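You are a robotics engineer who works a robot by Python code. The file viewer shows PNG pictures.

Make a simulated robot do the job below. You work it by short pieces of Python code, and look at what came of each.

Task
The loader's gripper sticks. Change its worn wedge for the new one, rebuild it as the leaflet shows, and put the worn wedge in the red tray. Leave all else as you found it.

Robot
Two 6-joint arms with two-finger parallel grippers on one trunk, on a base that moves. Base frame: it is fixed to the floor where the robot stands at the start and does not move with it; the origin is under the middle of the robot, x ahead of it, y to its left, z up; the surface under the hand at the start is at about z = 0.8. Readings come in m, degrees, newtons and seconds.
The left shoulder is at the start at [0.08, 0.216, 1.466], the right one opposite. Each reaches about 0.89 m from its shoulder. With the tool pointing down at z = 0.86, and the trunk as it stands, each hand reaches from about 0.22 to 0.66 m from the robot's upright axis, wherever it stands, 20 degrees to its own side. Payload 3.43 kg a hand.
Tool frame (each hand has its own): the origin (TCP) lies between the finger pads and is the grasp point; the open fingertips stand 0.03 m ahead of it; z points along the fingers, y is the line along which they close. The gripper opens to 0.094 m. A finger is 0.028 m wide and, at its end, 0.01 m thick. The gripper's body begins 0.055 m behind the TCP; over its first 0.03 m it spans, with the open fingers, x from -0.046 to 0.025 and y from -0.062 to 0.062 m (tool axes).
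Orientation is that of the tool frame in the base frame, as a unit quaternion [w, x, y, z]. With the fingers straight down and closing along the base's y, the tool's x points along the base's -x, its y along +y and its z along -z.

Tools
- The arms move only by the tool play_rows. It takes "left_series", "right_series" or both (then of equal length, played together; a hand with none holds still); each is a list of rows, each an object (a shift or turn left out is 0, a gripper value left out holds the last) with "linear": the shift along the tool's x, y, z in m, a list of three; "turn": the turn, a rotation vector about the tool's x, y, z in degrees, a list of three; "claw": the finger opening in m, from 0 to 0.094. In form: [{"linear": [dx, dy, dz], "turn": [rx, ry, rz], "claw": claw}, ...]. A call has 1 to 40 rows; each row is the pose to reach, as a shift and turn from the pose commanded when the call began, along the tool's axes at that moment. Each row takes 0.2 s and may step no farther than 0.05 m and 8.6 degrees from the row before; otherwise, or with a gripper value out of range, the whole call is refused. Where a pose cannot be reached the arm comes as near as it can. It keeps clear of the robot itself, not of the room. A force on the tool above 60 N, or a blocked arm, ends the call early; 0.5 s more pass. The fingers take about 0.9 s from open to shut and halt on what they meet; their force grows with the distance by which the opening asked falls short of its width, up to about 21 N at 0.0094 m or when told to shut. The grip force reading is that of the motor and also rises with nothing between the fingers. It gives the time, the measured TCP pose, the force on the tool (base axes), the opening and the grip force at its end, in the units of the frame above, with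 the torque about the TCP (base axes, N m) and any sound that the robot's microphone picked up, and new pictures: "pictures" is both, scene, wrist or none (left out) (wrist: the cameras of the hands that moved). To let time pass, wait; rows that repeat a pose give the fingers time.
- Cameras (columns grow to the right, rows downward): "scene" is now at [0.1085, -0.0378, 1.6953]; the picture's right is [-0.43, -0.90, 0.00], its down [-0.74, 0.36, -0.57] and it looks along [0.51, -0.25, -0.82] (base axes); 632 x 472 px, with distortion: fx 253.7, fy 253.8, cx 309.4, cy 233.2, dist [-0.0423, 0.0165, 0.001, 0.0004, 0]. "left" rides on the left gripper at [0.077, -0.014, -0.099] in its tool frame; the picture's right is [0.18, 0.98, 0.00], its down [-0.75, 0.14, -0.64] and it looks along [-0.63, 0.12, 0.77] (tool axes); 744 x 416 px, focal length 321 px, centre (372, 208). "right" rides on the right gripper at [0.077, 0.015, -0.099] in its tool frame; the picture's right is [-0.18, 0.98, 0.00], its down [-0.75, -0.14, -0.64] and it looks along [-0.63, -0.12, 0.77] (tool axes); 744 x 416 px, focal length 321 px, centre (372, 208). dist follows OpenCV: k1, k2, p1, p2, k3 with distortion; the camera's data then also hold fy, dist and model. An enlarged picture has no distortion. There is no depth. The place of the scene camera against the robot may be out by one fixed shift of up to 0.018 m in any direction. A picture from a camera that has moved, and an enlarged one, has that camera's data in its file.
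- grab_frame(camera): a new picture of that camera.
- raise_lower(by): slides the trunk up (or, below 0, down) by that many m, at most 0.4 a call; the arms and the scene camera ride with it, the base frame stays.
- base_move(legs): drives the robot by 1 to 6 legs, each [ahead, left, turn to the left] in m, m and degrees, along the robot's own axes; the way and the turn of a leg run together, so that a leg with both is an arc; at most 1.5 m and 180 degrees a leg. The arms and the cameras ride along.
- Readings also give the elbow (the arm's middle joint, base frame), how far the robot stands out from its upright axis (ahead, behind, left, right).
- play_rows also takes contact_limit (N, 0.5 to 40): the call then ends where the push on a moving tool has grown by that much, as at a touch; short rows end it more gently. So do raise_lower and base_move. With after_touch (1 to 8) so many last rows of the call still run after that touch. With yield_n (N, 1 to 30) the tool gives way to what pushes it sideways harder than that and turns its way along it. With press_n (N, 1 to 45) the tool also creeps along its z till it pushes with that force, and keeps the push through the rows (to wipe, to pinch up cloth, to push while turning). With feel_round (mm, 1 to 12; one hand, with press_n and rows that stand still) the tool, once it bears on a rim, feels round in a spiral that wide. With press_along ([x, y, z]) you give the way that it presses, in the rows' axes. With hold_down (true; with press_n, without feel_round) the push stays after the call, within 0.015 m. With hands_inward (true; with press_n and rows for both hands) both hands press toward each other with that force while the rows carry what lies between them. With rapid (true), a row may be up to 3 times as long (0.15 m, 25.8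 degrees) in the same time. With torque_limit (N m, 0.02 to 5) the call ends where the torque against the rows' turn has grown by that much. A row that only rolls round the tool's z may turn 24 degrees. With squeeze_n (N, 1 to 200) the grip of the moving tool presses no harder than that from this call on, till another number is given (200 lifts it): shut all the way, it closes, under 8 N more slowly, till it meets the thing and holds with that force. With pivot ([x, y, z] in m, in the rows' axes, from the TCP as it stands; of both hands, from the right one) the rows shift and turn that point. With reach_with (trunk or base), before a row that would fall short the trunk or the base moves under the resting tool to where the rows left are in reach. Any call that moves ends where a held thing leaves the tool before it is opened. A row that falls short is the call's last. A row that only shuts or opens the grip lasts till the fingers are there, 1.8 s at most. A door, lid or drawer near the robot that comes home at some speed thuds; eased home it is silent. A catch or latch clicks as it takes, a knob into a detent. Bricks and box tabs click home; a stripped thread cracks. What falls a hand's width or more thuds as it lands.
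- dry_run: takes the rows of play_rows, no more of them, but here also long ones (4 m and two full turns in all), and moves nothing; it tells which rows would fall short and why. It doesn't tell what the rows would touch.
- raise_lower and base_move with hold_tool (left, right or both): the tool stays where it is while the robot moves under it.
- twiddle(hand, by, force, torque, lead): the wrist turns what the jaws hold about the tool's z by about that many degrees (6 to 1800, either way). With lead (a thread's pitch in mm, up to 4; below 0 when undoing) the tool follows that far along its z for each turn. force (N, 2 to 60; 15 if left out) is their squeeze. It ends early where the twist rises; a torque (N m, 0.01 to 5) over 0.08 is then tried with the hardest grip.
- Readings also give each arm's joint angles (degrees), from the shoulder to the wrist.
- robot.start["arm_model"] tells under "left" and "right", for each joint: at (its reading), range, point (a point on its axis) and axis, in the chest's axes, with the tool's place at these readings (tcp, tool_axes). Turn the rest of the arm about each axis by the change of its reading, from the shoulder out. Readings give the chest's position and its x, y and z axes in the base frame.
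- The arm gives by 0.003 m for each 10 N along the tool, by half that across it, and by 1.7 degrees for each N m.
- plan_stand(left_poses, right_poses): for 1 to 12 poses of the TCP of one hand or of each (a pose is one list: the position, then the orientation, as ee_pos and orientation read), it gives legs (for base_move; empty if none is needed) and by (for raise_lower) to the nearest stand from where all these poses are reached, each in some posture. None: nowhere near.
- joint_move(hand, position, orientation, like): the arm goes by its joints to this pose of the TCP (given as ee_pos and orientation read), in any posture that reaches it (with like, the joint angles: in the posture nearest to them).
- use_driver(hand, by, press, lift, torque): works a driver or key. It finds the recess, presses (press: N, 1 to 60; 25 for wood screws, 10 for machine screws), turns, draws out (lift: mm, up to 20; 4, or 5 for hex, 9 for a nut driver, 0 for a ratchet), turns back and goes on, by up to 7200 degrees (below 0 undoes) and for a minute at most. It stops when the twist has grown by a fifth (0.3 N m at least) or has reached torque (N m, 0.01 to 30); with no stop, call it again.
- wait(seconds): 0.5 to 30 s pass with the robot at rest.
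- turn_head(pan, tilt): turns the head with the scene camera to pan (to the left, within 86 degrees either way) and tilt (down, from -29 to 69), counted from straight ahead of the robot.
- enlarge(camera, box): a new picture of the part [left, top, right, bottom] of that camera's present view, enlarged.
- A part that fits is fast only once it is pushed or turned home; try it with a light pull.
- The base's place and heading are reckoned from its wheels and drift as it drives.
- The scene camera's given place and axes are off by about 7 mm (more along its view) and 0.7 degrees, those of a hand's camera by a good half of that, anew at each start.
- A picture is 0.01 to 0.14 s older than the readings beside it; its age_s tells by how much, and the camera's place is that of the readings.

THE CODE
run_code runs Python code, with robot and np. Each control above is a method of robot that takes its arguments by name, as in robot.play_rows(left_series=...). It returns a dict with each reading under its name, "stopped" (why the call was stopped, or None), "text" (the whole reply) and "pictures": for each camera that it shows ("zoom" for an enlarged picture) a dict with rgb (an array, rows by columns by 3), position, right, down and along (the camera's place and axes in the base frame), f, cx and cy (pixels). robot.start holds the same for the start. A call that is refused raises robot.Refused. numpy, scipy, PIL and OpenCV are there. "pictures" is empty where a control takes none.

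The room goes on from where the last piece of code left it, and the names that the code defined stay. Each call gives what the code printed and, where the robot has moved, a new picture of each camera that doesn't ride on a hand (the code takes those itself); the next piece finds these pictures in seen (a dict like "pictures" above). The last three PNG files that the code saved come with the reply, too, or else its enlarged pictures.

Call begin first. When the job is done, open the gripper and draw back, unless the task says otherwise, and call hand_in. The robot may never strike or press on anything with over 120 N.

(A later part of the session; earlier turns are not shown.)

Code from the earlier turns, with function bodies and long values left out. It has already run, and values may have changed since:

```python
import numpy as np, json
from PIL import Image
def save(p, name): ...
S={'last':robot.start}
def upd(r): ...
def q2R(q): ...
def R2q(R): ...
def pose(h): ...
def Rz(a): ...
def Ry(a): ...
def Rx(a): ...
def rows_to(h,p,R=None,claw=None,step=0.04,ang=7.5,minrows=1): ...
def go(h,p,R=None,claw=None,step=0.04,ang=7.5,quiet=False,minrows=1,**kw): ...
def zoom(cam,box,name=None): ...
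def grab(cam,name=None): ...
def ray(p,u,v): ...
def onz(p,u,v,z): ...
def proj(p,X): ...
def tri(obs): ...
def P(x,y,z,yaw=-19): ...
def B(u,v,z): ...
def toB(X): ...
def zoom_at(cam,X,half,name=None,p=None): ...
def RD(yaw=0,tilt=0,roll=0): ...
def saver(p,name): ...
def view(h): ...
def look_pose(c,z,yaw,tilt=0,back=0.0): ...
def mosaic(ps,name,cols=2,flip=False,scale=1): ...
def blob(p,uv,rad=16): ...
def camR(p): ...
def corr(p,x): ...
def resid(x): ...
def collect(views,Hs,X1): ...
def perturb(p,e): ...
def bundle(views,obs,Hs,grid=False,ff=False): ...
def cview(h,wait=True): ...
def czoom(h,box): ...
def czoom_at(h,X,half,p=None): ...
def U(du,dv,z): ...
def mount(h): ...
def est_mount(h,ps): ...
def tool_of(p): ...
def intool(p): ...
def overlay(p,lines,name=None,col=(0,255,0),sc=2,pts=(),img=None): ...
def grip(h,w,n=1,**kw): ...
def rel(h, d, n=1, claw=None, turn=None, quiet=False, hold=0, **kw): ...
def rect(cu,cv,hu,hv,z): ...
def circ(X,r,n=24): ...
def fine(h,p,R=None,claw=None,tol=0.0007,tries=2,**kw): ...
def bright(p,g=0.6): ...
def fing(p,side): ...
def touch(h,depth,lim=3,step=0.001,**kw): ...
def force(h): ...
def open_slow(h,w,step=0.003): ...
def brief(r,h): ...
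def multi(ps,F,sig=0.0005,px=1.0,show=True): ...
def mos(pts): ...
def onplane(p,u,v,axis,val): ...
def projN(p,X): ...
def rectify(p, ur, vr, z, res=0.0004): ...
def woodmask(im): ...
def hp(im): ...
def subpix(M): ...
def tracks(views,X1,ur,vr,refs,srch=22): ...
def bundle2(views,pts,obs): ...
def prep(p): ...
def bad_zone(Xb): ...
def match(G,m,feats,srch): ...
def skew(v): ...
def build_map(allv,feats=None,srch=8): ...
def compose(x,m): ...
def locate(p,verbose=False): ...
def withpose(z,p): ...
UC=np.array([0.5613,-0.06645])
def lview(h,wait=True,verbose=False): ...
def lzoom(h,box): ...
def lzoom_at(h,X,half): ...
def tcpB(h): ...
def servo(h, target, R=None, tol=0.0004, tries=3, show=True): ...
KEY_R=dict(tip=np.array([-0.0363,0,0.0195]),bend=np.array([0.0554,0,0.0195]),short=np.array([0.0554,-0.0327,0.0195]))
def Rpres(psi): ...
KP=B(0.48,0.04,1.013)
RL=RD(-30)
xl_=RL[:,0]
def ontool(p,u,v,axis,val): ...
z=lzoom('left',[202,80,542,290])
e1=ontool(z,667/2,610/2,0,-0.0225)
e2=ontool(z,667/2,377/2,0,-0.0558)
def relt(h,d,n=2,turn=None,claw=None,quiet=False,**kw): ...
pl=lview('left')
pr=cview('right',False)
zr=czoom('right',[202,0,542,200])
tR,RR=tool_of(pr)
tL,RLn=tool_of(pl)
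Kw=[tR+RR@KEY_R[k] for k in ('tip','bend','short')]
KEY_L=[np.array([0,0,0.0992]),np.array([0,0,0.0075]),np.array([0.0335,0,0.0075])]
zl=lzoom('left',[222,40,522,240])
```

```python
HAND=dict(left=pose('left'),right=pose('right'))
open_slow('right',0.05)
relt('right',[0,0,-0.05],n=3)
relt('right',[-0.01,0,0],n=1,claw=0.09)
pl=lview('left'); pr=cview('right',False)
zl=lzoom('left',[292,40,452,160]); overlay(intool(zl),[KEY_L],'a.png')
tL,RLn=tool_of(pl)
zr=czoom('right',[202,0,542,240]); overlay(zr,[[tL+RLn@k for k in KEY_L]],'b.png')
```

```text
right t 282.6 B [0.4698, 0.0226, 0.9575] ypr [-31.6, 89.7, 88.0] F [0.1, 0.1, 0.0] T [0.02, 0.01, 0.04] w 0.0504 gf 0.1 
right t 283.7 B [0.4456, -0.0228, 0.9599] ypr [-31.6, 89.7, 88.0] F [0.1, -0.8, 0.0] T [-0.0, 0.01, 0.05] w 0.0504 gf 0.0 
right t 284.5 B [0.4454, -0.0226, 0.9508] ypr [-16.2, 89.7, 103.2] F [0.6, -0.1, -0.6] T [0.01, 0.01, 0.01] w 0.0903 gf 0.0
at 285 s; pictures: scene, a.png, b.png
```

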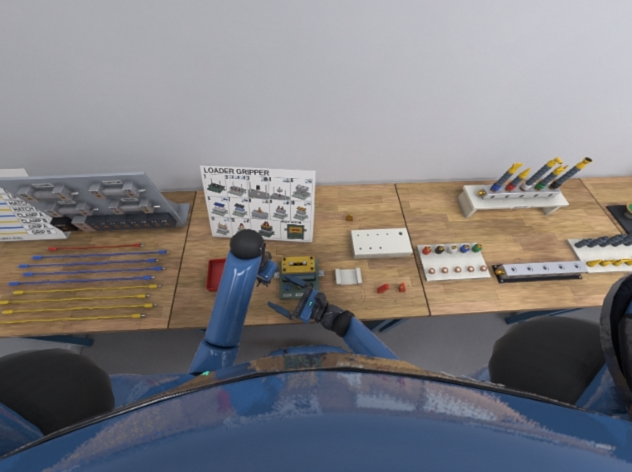

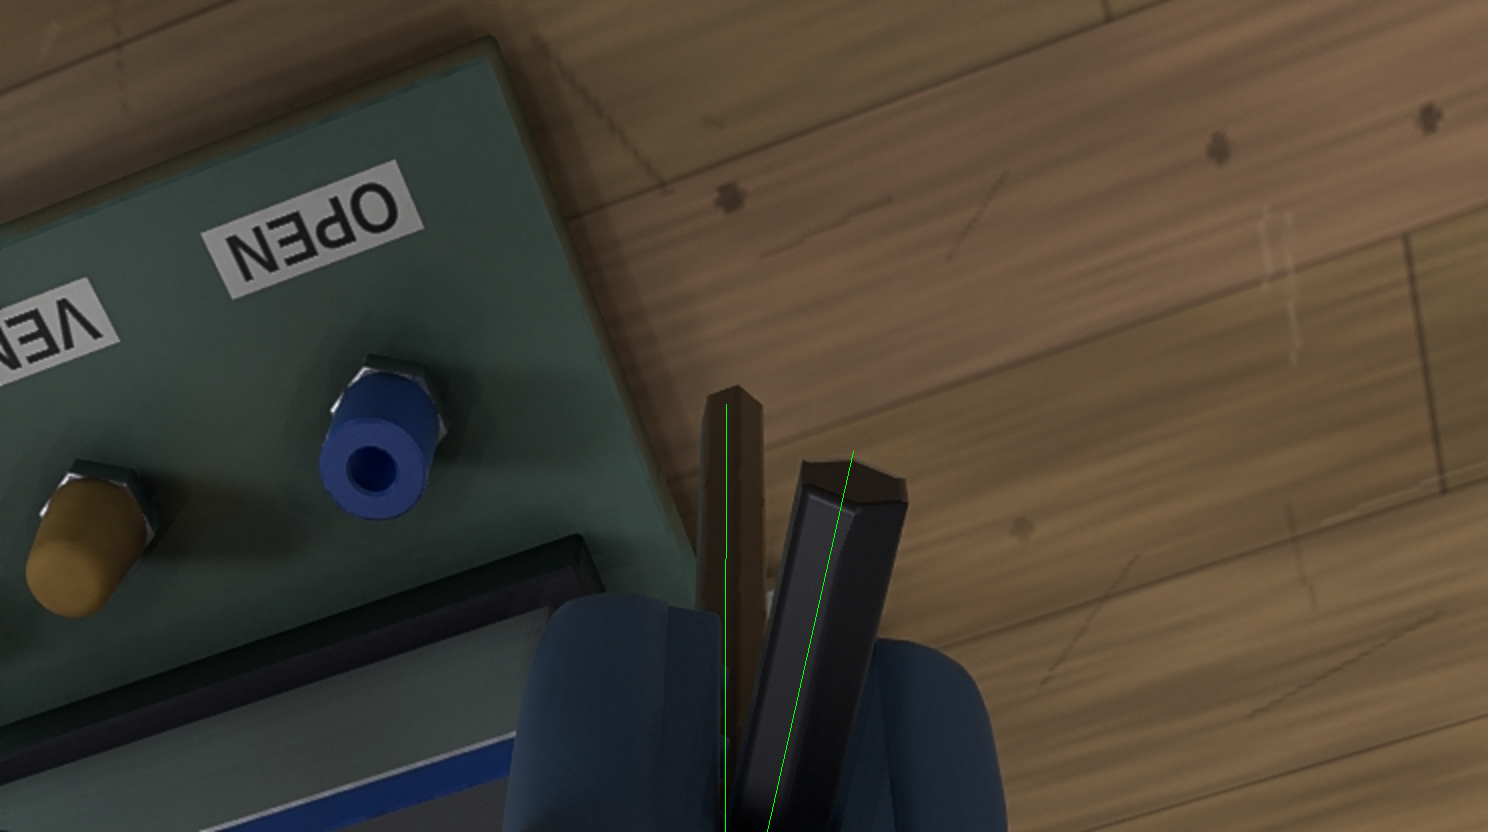

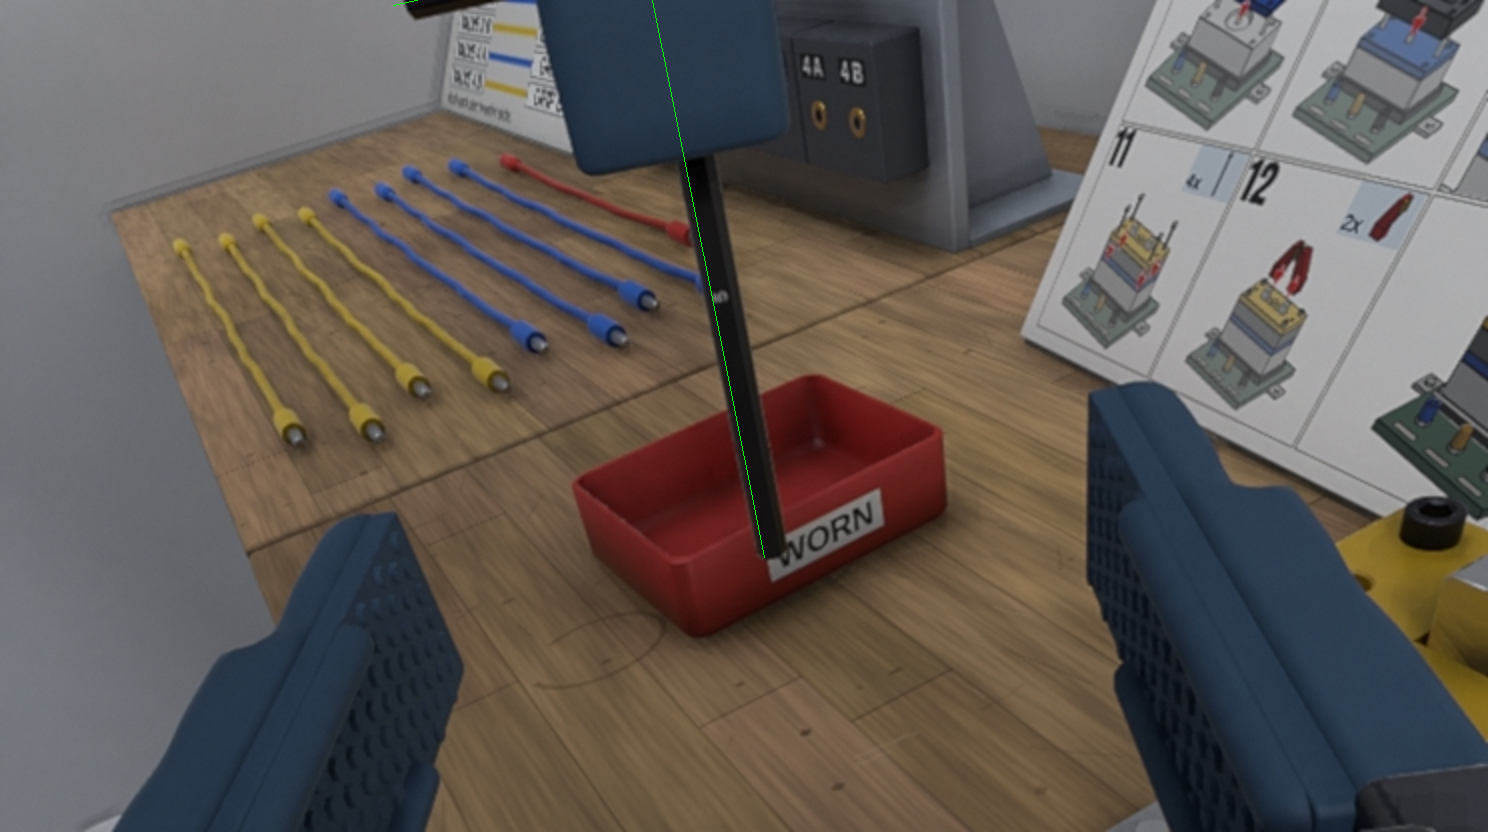

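```python
TIP=ontool(zl,733/2,413/2,2,0.0997); print(TIP)
go('right',B(0.42,-0.10,0.96),Rpres(60),step=0.03)
go('right',B(0.47,-0.20,0.945),Rpres(60),step=0.03); print(S['last']['right_joint angles'])
SCR={'FL':(-0.02,0.048),'BL':(0.02,0.048),'FR':(-0.02,-0.048),'BR':(0.02,-0.048)}
def tip_target(name,ztip,yaw):
    R=RD(yaw); return toB(U(*SCR[name],ztip)-R@TIP),R
t,R=tip_target('FL',0.925,0)
go('left',B(*t),R,step=0.02)
t,R=tip_target('FL',0.9155,0)
servo('left',t,R)
zl=lzoom('left',[292,40,452,160]); overlay(zl,[circ(U(*SCR['FL'],0.9097),0.005)],'a.png')
pr=lview('right',False,True); zr=lzoom_at('right',U(0,0,0.92),110); save(zr,'b.png')
print(S['last']['text'])
```

```text
[-0.00076281  0.00069718  0.0997    ]
right t 286.2 B [0.4188, -0.0997, 0.9577] ypr [-158.6, 89.7, -38.7] F [-0.1, -0.1, 0.0] T [0.0, 0.0, 0.01] w 0.0903 gf 0.0 
right t 287.5 B [0.4707, -0.1992, 0.9453] ypr [-166.8, 89.6, -46.7] F [0.7, -0.9, 0.5] T [-0.02, -0.02, 0.06] w 0.0903 gf 0.1 
[24.7, -15.1, 0.0, 73.3, 93.0, -84.9, 58.2]
left t 289.0 B [0.5411, -0.0182, 1.0234] ypr [-0.1, 0.0, 0.2] F [-0.2, 0.0, -0.9] T [-0.03, 0.01, 0.01] w 0.0046 gf 21.2 
locate n 69 E [-0.2  -0.73  0.26] sd [0.04 0.03 0.08] med 0.21
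locate n 67 E [-0.02 -0.79  0.11] sd [0.03 0.03 0.07] med 0.21
left servo at [ 0.5408 -0.0196  1.0155] err mm [-0.26  0.41 -0.3 ] turn [-0.17  0.07  0.06] k 3 n 67
locate n 12 E [-0.51  0.34 -1.31] sd [0.2  0.05 0.16] med 0.11
clock: 292.9
left_ee_pos: [0.5037, -0.1995, 1.0158]
left_orientation: [0.0, 0.171, 0.985, 0.001]
left_wrist_force: [0.3, -0.3, -0.6]
left_mean force: [-0.03, 0.05, -0.63]
left_ft_torque: [0.0, 0.0, -0.03]
left_gripper_width: 0.0046
left_gripper_force: 21.3
left_joint angles: [-24.1, 5.7, 0.0, 104.1, -0.1, -109.9, 23.3]
left_elbow: [0.2727, 0.0131, 1.146]
right_ee_pos: [0.3764, -0.3451, 0.9465]
right_orientation: [-0.245, 0.665, 0.244, 0.662]
right_wrist_force: [0.5, 0.6, -0.3]
right_mean force: [-0.36, -0.05, -0.56]
right_ft_torque: [0.03, -0.02, -0.02]
right_gripper_width: 0.0903
right_gripper_force: 0.1
right_joint angles: [24.6, -15.2, 0.0, 73.4, 93.0, -84.8, 58.2]
right_elbow: [0.0404, -0.3051, 1.1467]
trunk travel left (down, up): [-0.837, 0.003]
robot x, y, heading: [0.077, -0.1167, -19.0]
stands out: [0.481, 0.406, 0.37, 0.355]
chest position: [0.0773, -0.1155, 1.5051]
chest axes: [[0.9458, -0.3246, -0.0001], [0.3246, 0.9458, 0.0], [0.0001, 0.0, 1.0]]
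head pan, tilt: [-3.0, 59.9]
at 293 s; pictures: scene, a.png, b.png
```

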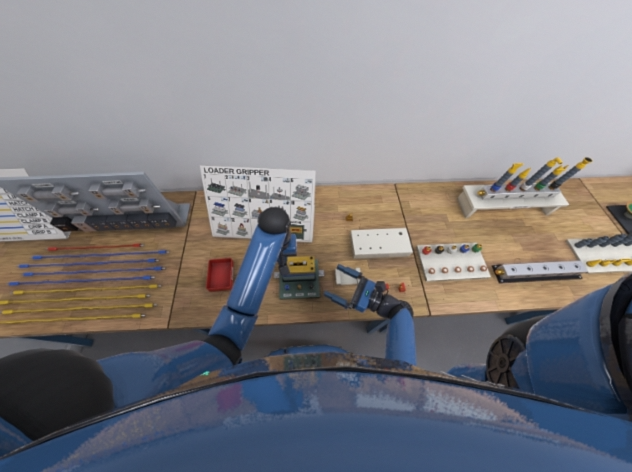

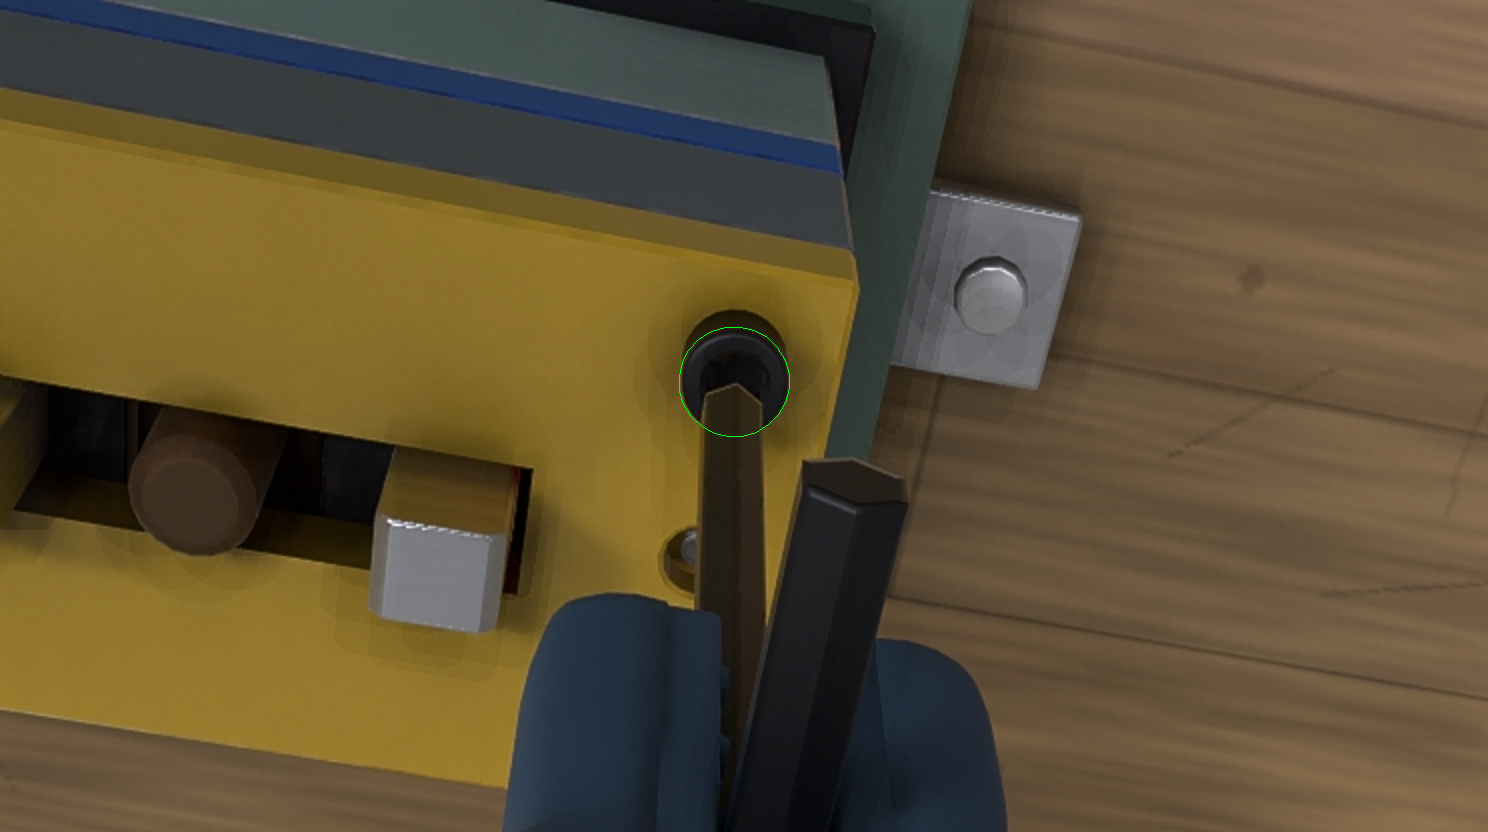

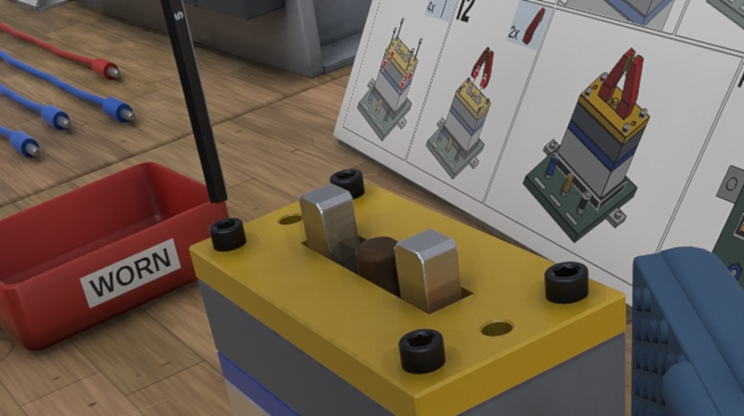

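```python
zr0=zr
r=upd(robot.use_driver(hand='left',by=-360,press=10,lift=5))
print(r['text'])
brief(r,'left')
pl=lview('left'); zl=lzoom('left',[292,40,452,160]); overlay(intool(zl),[KEY_L],'a.png')
pr=lview('right',False); zr=lzoom_at('right',U(0,0,0.92),110); save(zr,'b.png')
```

```text
clock: 355.9
left_ee_pos: [0.5016, -0.1974, 1.011]
left_orientation: [-0.002, -0.528, 0.849, -0.001]
left_wrist_force: [-0.1, 0.0, -0.3]
left_ft_torque: [0.04, -0.02, -0.02]
left_gripper_width: 0.0047
left_gripper_force: 20.9
left_joint angles: [-23.9, 5.1, 0.0, 103.8, 0.2, -108.8, 106.7]
left_elbow: [0.2718, 0.0139, 1.15]
right_ee_pos: [0.3765, -0.3452, 0.9465]
right_orientation: [-0.245, 0.666, 0.243, 0.662]
right_wrist_force: [-0.7, -0.6, -0.2]
right_ft_torque: [0.01, -0.04, 0.02]
right_gripper_width: 0.0903
right_gripper_force: 0.0
right_joint angles: [24.6, -15.2, 0.0, 73.4, 93.0, -84.8, 58.3]
right_elbow: [0.0404, -0.3051, 1.1467]
trunk travel left (down, up): [-0.837, 0.003]
robot x, y, heading: [0.077, -0.1167, -19.0]
stands out: [0.48, 0.406, 0.37, 0.355]
chest position: [0.0776, -0.1157, 1.5051]
chest axes: [[0.9458, -0.3246, -0.0004], [0.3246, 0.9458, 0.0001], [0.0003, -0.0002, 1.0]]
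head pan, tilt: [-3.0, 59.9]
turned: -359.0
left t 355.9 B [0.5387, -0.0179, 1.011] ypr [83.3, 0.3, 0.0] F [-0.1, -0.0, -0.3] T [0.04, -0.01, -0.02] w 0.0047 gf 20.9  turned: -359.0
at 356 s; pictures: scene, a.png, b.png
```

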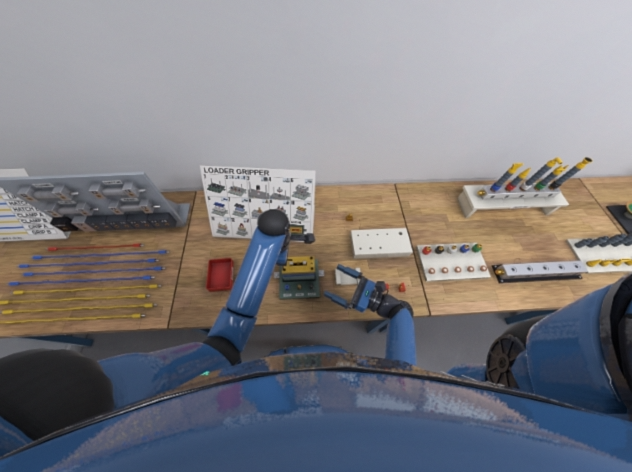

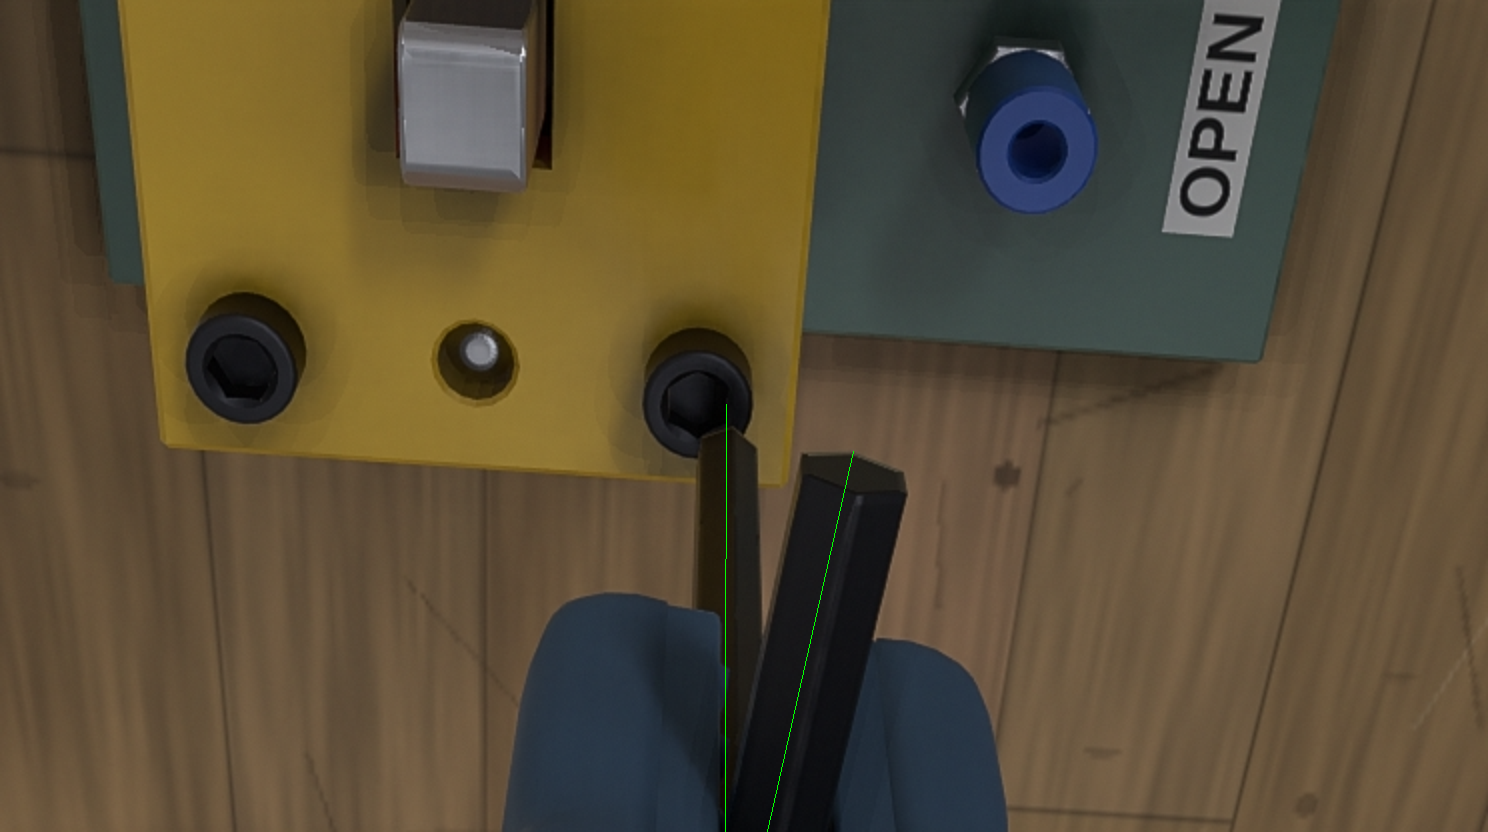

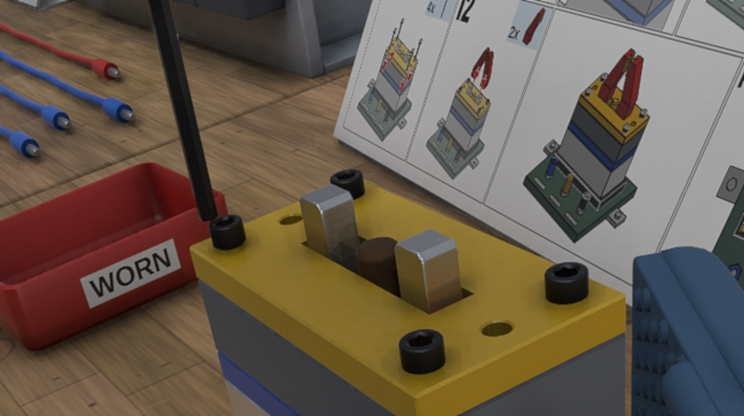

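```python
rel('left',[0,0,0.005],n=2)
pl=lview('left',True,True); zl=lzoom('left',[312,60,436,130])
tL,RLn=tool_of(pl)
pr=lview('right',False,True); zr=lzoom_at('right',tL+RLn@np.array([0,0,0.09]),62)
def grid(p,name,sc=2,g=0.7,step=50):
    im=Image.fromarray(bright(p,g)).resize((p['rgb'].shape[1]*sc,p['rgb'].shape[0]*sc),Image.BICUBIC)
    if name: im.save(name)
    return im
grid(zl,'a.png'); grid(zr,'b.png')
```

```text
left t 357.0 B [0.5386, -0.0184, 1.0147] ypr [83.3, 0.2, -0.0] F [0.3, -0.5, -1.0] T [0.02, -0.02, 0.02] w 0.0047 gf 21.4 
locate n 31 E [0.56 0.54 0.1 ] sd [0.03 0.04 0.07] med 0.12
locate n 12 E [-0.54  0.33 -1.25] sd [0.2  0.05 0.17] med 0.11
at 358 s; pictures: scene, a.png, b.png
```

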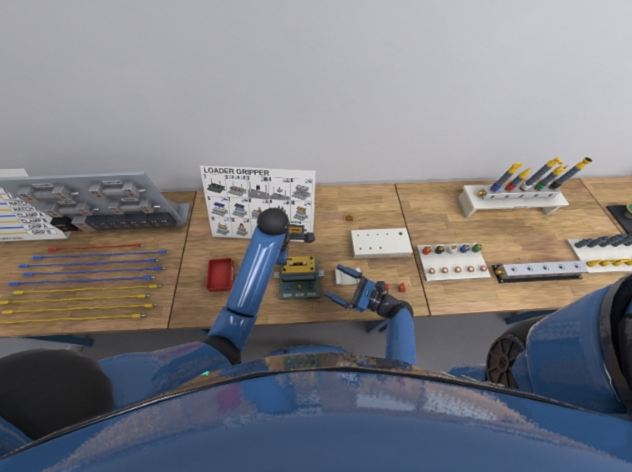

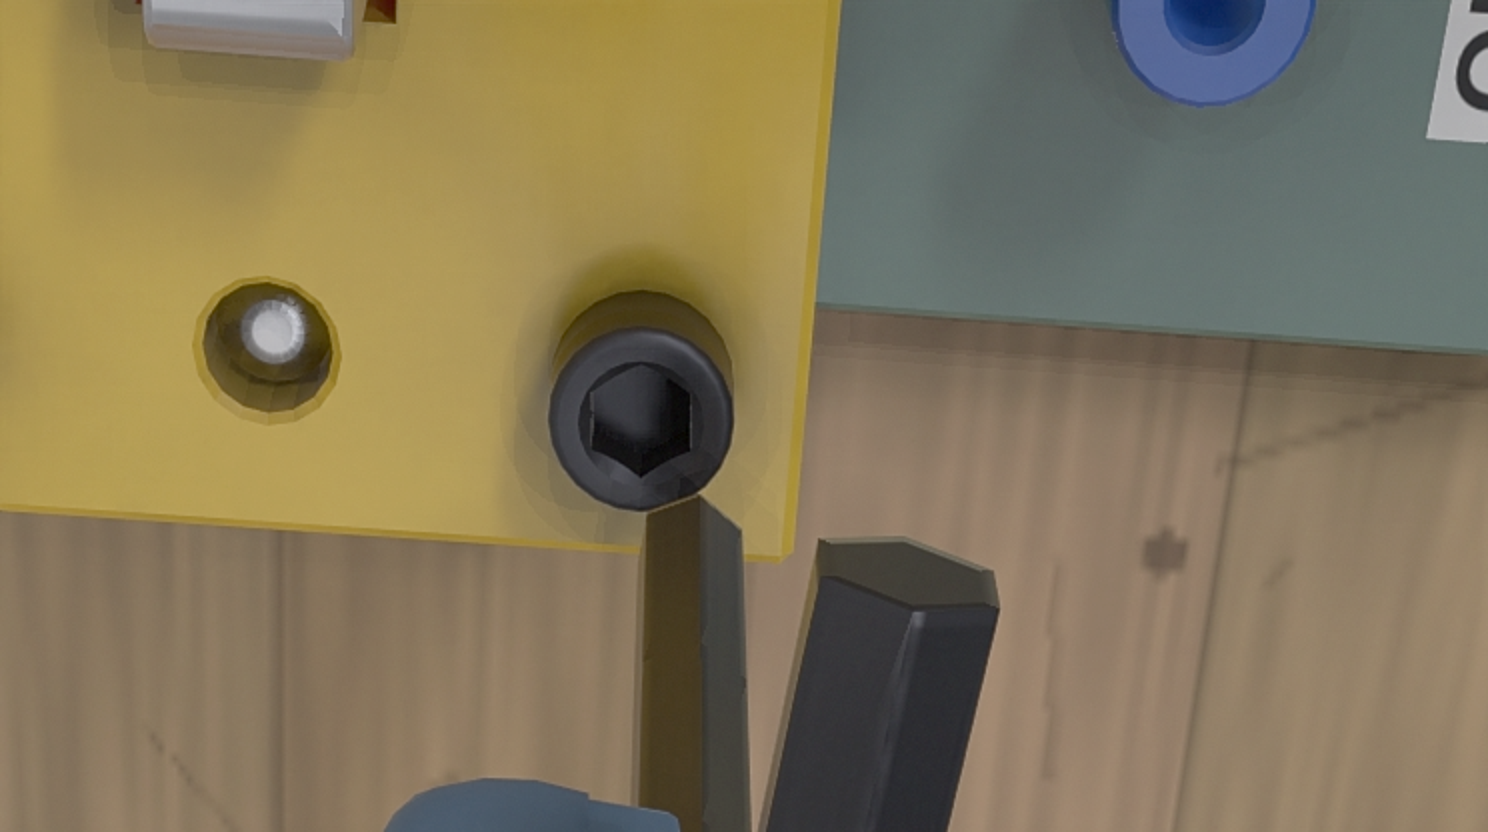

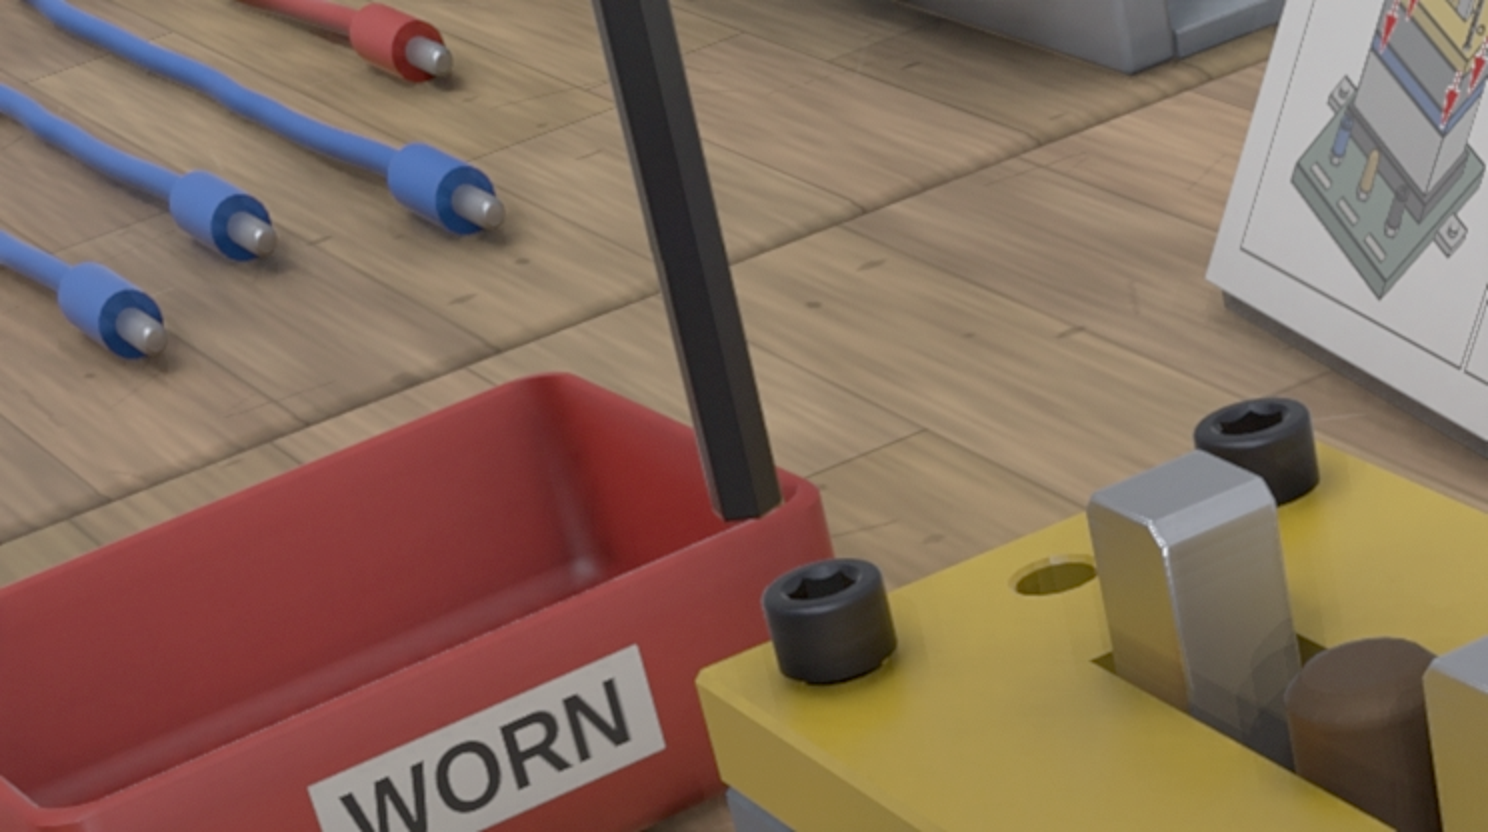

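```python
X,res=tri([(zl,689/2,547/2),(zr,747/2,505/2)]); print(RLn.T@(X-tL),res)
X2,res=tri([(zl,642/2,419/2),(zr,824/2,581/2)]); print((toB(X2)-[*UC,0])*1000,res)
o,d=ray(zr,630/2,0); 
A_=np.array([d,-RLn[:,2]]).T
# point of the shaft at the picture's top, on the plane y=0.0005 of the tool
q=dict(zr); q['position']=RLn.T@(zr['position']-tL); q['right'],q['down'],q['along']=(RLn.T@camR(zr)).T
for uv in [(630/2,0),(747/2,505/2)]:
    o,d=ray(q,*uv); print(o+d*(-0.003-o[0])/d[0])
print(ontool(zl,689/2,547/2,2,0.0995), ontool(zl,908/2,573/2,0,0.033))
```

```text
[-0.00412924  0.00071326  0.0977789 ] [0. 0.]
[-19.53161939  47.74676656 911.15450453] [0.0001 0.0001]
[-0.003       0.00034249  0.06031437]
[-0.003       0.00103314  0.09735671]
[-0.00480636  0.0008038   0.0995    ] [3.30000000e-02 4.02330376e-05 6.23556862e-03]
at 358 s; pictures: none, as the robot has not moved
```

```python
TIP=np.array([-0.0043,0.0007,0.0982])
R=tool_of(pl)[1]
t=toB(U(-0.0197,0.0478,0.913)-R@TIP)
servo('left',t,None,tol=0.0003,tries=4)
zl=lzoom('left',[312,60,436,130]); grid(zl,'a.png')
touch('left',0.008,3,step=0.0005)
force('left')
pl=lview('left',False); print('tip',(toB(tool_of(pl)[0]+tool_of(pl)[1]@TIP)-[*UC,0])*1000)
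pr=lview('right',False); zr=lzoom_at('right',U(-0.02,0.048,0.915),62); grid(zr,'b.png')
```

```text
left servo at [ 0.5418 -0.0228  1.0108] err mm [0.23 0.23 0.43] turn [0. 0. 0.] k 4 n 31
left t 365.1 B [0.5409, -0.022, 1.0079] ypr [83.3, 0.1, 0.1] F [0.0, 0.8, 1.1] T [0.06, 0.0, 0.0] w 0.0047 gf 21.4 STOP stopped in row 10 (left hand): the force on the tool changed by as much as was asked; the commanded pose now l
left t 365.6 B [0.5409, -0.022, 1.0079] ypr [83.3, 0.2, -0.0] F [0.4, -0.0, 0.9] T [0.05, -0.0, 0.02] w 0.0047 gf 20.8 
tip [-19.88292609  47.97658979 909.35177692]
at 366 s; pictures: scene, a.png, b.png
```

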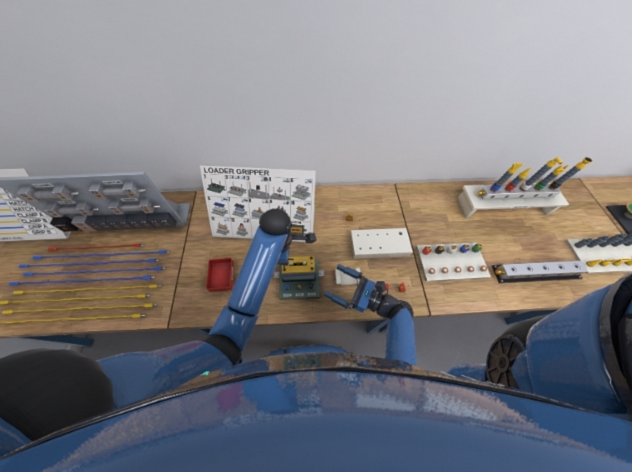

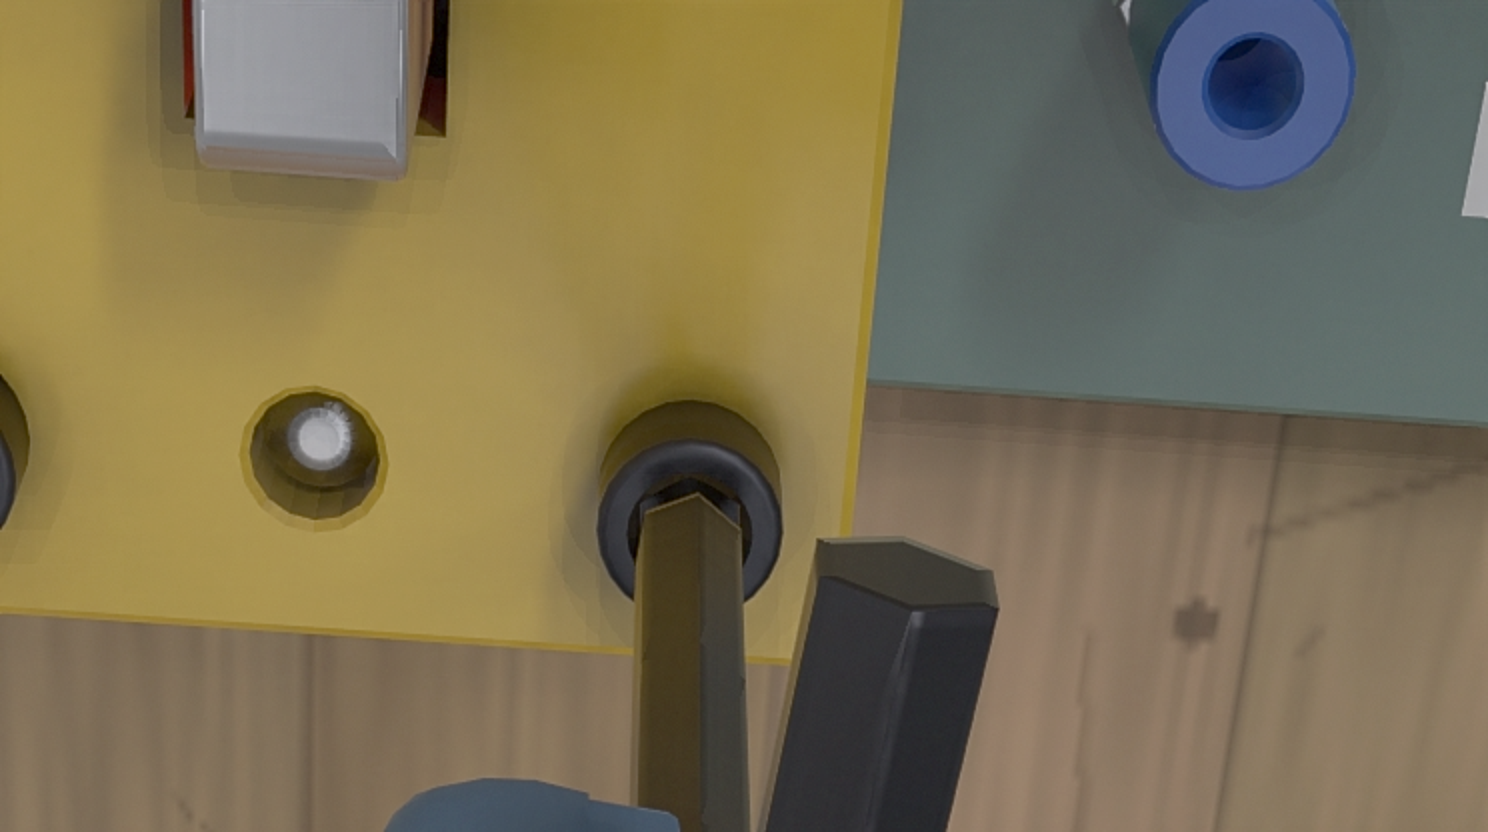

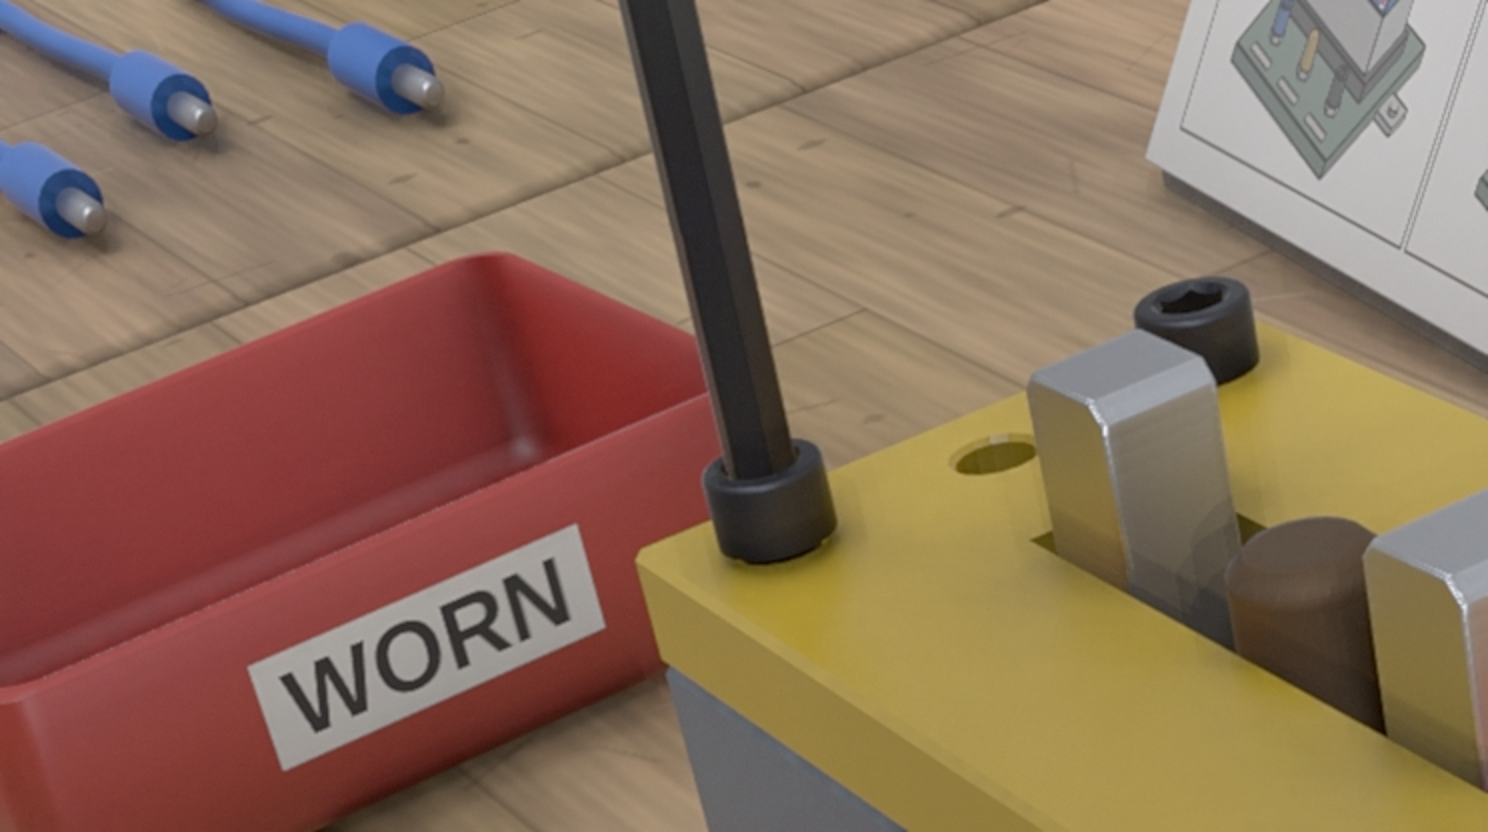

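```python
def tipU(h='left'):
    p=lview(h,False); t,R=tool_of(p); return np.round((toB(t+R@TIP)-[*UC,0])*1000,1)
def roll(h,deg,dz=0,step=4,hold=2,quiet=False,piv=None,**kw):
    n=int(max(1,np.ceil(abs(deg)/step)))
    rows=[{'linear':[0,0,dz*i/n],'turn':[0,0,deg*i/n]} for i in list(range(1,n+1))+[n]*hold]
    if piv is not None: kw['pivot']=[float(x) for x in piv]
    r=upd(robot.play_rows(**{h+'_series':rows},**kw))
    if not quiet: brief(r,h)
    return r
roll('left',0,0.001); print(tipU())
roll('left',-6,0,piv=TIP); print(tipU())
roll('left',12,0,piv=TIP); print(tipU())
roll('left',-6,0,piv=TIP); print(tipU())
```

```text
left t 366.3 B [0.5409, -0.022, 1.0079] ypr [83.3, 0.2, -0.0] F [-0.4, 0.4, 3.3] T [0.06, 0.02, -0.01] w 0.0047 gf 21.4 
[-19.9  48.1 909.4]
left t 367.2 B [0.5417, -0.0221, 1.0056] ypr [89.1, 0.3, 0.0] F [-0.3, 0.4, 0.6] T [0.03, 0.01, -0.02] w 0.0047 gf 20.7 
[-20.2  47.9 907.7]
left t 368.4 B [0.5415, -0.0221, 1.0055] ypr [77.4, 0.3, -0.2] F [-0.1, 0.6, -1.7] T [0.03, -0.01, -0.01] w 0.0047 gf 20.8 
locate n 32 E [-0.45  1.01  0.03] sd [0.05 0.04 0.09] med 0.22
[-19.9  47.5 907.7]
left t 369.3 B [0.5404, -0.0225, 1.0054] ypr [83.1, 0.3, -0.1] F [-0.6, -0.2, -0.4] T [-0.0, 0.03, 0.0] w 0.0047 gf 20.8 
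[-19.8  47.6 908. ]
at 369 s; pictures: scene
```

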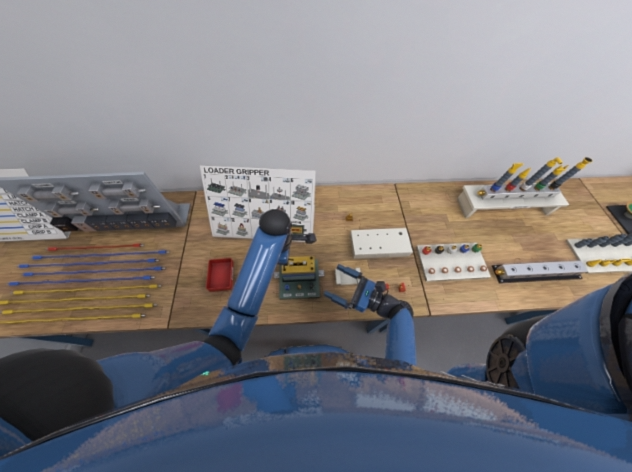

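```python
def tcpU(h='left'):
    p=lview(h,False); t,R=tool_of(p); return np.round((toB(t)-[*UC,0])*1000,1)
def holdrows(h,d,n=1,hold=3,quiet=False,**kw):
    rows=[{'linear':(np.array(d,float)*i/n).tolist()} for i in list(range(1,n+1))+[n]*hold]
    r=upd(robot.play_rows(**{h+'_series':rows},**kw))
    if not quiet: brief(r,h)
    return r
holdrows('left',[0,0,0.0008]); print(tipU())
ims=[]
for k in range(5):
    r=holdrows('left',[-0.001,0,0]); print(tcpU())
    if abs(toB(r['left_mean force'])[1])>6: break
zl=lzoom('left',[312,60,436,130]); overlay(intool(zl),[KEY_L],'a.png')
```

```text
left t 370.2 B [0.5404, -0.0225, 1.005] ypr [82.9, 0.3, -0.1] F [-0.3, 0.1, -0.2] T [0.01, 0.05, -0.01] w 0.0047 gf 21.1 
[-19.8  47.7 907.7]
left t 371.1 B [0.5404, -0.022, 1.0049] ypr [83.0, 0.5, -0.1] F [-0.3, -0.9, -0.2] T [-0.12, 0.04, 0.02] w 0.0047 gf 21.2 
[ -19.5   44.5 1005.8]
left t 372.0 B [0.5417, -0.0203, 1.0056] ypr [83.0, 0.6, -0.1] F [-0.4, -1.6, 0.5] T [-0.13, 0.04, -0.04] w 0.0047 gf 20.5 
locate n 31 E [-1.89 -0.54 -0.62] sd [0.05 0.05 0.11] med 0.21
[ -19.7   45.9 1005.6]
left t 372.9 B [0.5418, -0.02, 1.0055] ypr [83.0, 0.6, -0.1] F [0.1, -1.7, 0.9] T [-0.11, 0.0, 0.01] w 0.0047 gf 21.0 
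locate n 31 E [-1.89 -0.59 -0.63] sd [0.05 0.05 0.1 ] med 0.23
[ -19.6   46.3 1005.5]
left t 373.8 B [0.5418, -0.0188, 1.0072] ypr [83.0, 0.6, -0.1] F [-0.5, -1.5, -0.2] T [-0.1, 0.02, -0.02] w 0.0047 gf 21.2 
[ -19.3   47.1 1005.9]
left t 374.7 B [0.5433, -0.0181, 1.0057] ypr [83.0, 0.6, -0.1] F [-0.4, -2.2, 0.2] T [-0.2, -0.02, 0.03] w 0.0047 gf 20.7 
[ -19.2   48.7 1005.8]
at 375 s; pictures: scene, a.png
```

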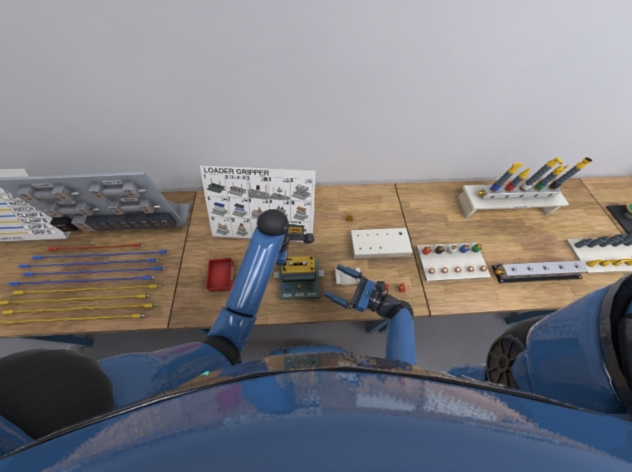

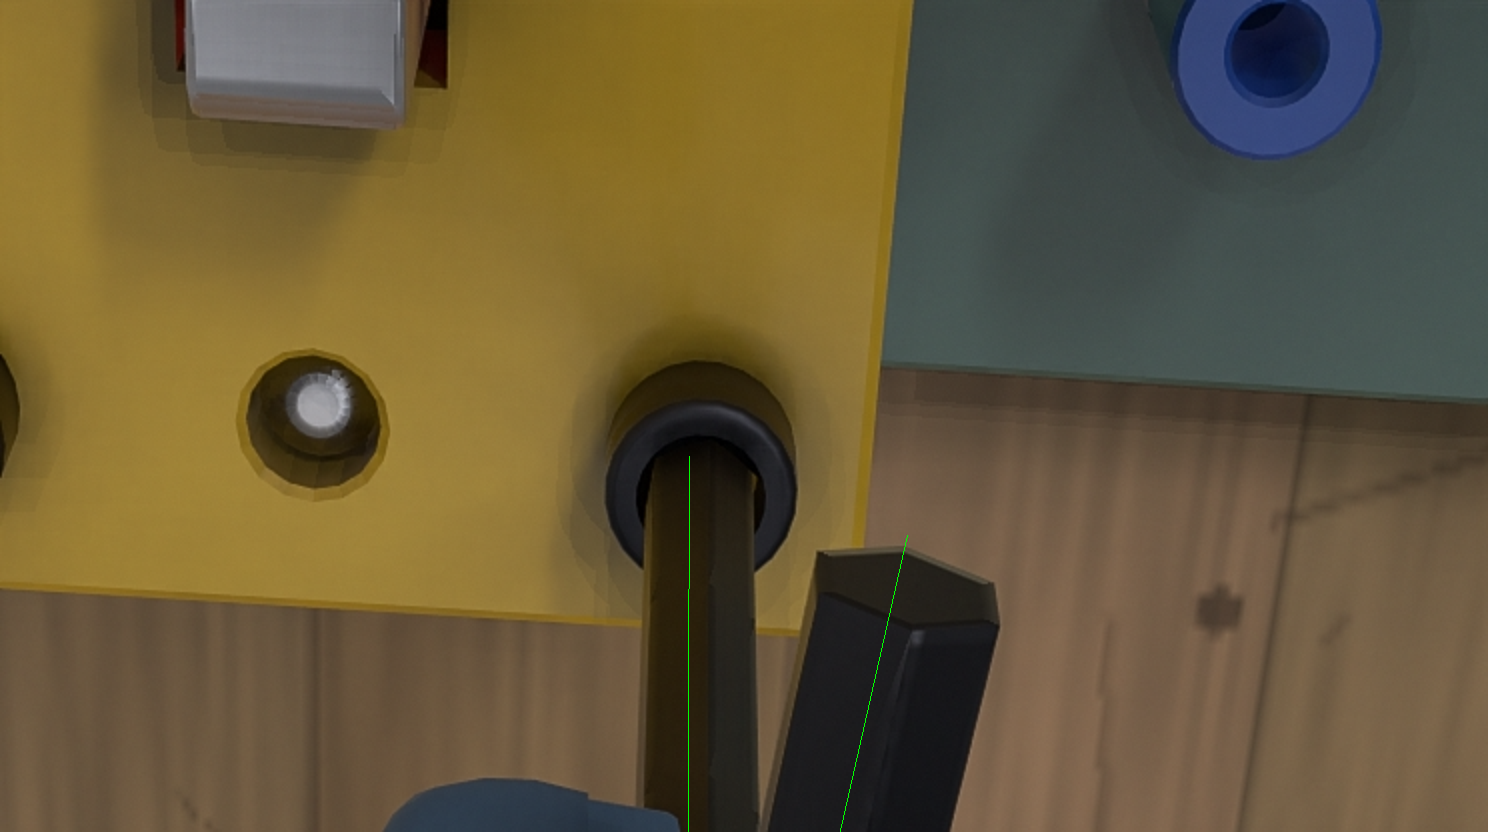

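```python
holdrows('left',[-0.0007,0,0]); print(tcpU())
holdrows('left',[0.001,0,0]); print(tcpU())
holdrows('left',[0,0,-0.012],n=4); print(tcpU())
def keypics(X=None):
    global zl,zr,pl,pr,tL,RLn
    pl=lview('left'); zl=lzoom('left',[312,60,436,130]); tL,RLn=tool_of(pl)
    pr=lview('right',False); zr=lzoom_at('right',tL+RLn@np.array([0,0,0.095]) if X is None else X,62)
keypics(); grid(zl,'a.png'); grid(zr,'b.png')
```

```text
left t 375.6 B [0.5434, -0.0178, 1.0057] ypr [83.0, 0.6, -0.1] F [-0.5, -1.2, 0.3] T [-0.19, 0.02, 0.0] w 0.0047 gf 21.0 
[ -19.2   48.9 1005.8]
left t 376.5 B [0.5434, -0.018, 1.0056] ypr [83.0, 0.3, -0.1] F [-0.5, -0.7, 0.8] T [-0.07, 0.04, 0.03] w 0.0047 gf 20.9 
[ -19.1   48.2 1005.5]
left t 378.0 B [0.5422, -0.0186, 1.0173] ypr [82.9, 0.3, -0.1] F [0.0, -0.2, -0.2] T [-0.0, -0.02, 0.01] w 0.0047 gf 20.8 
[ -18.8   48.3 1017.3]
at 379 s; pictures: scene, a.png, b.png
```

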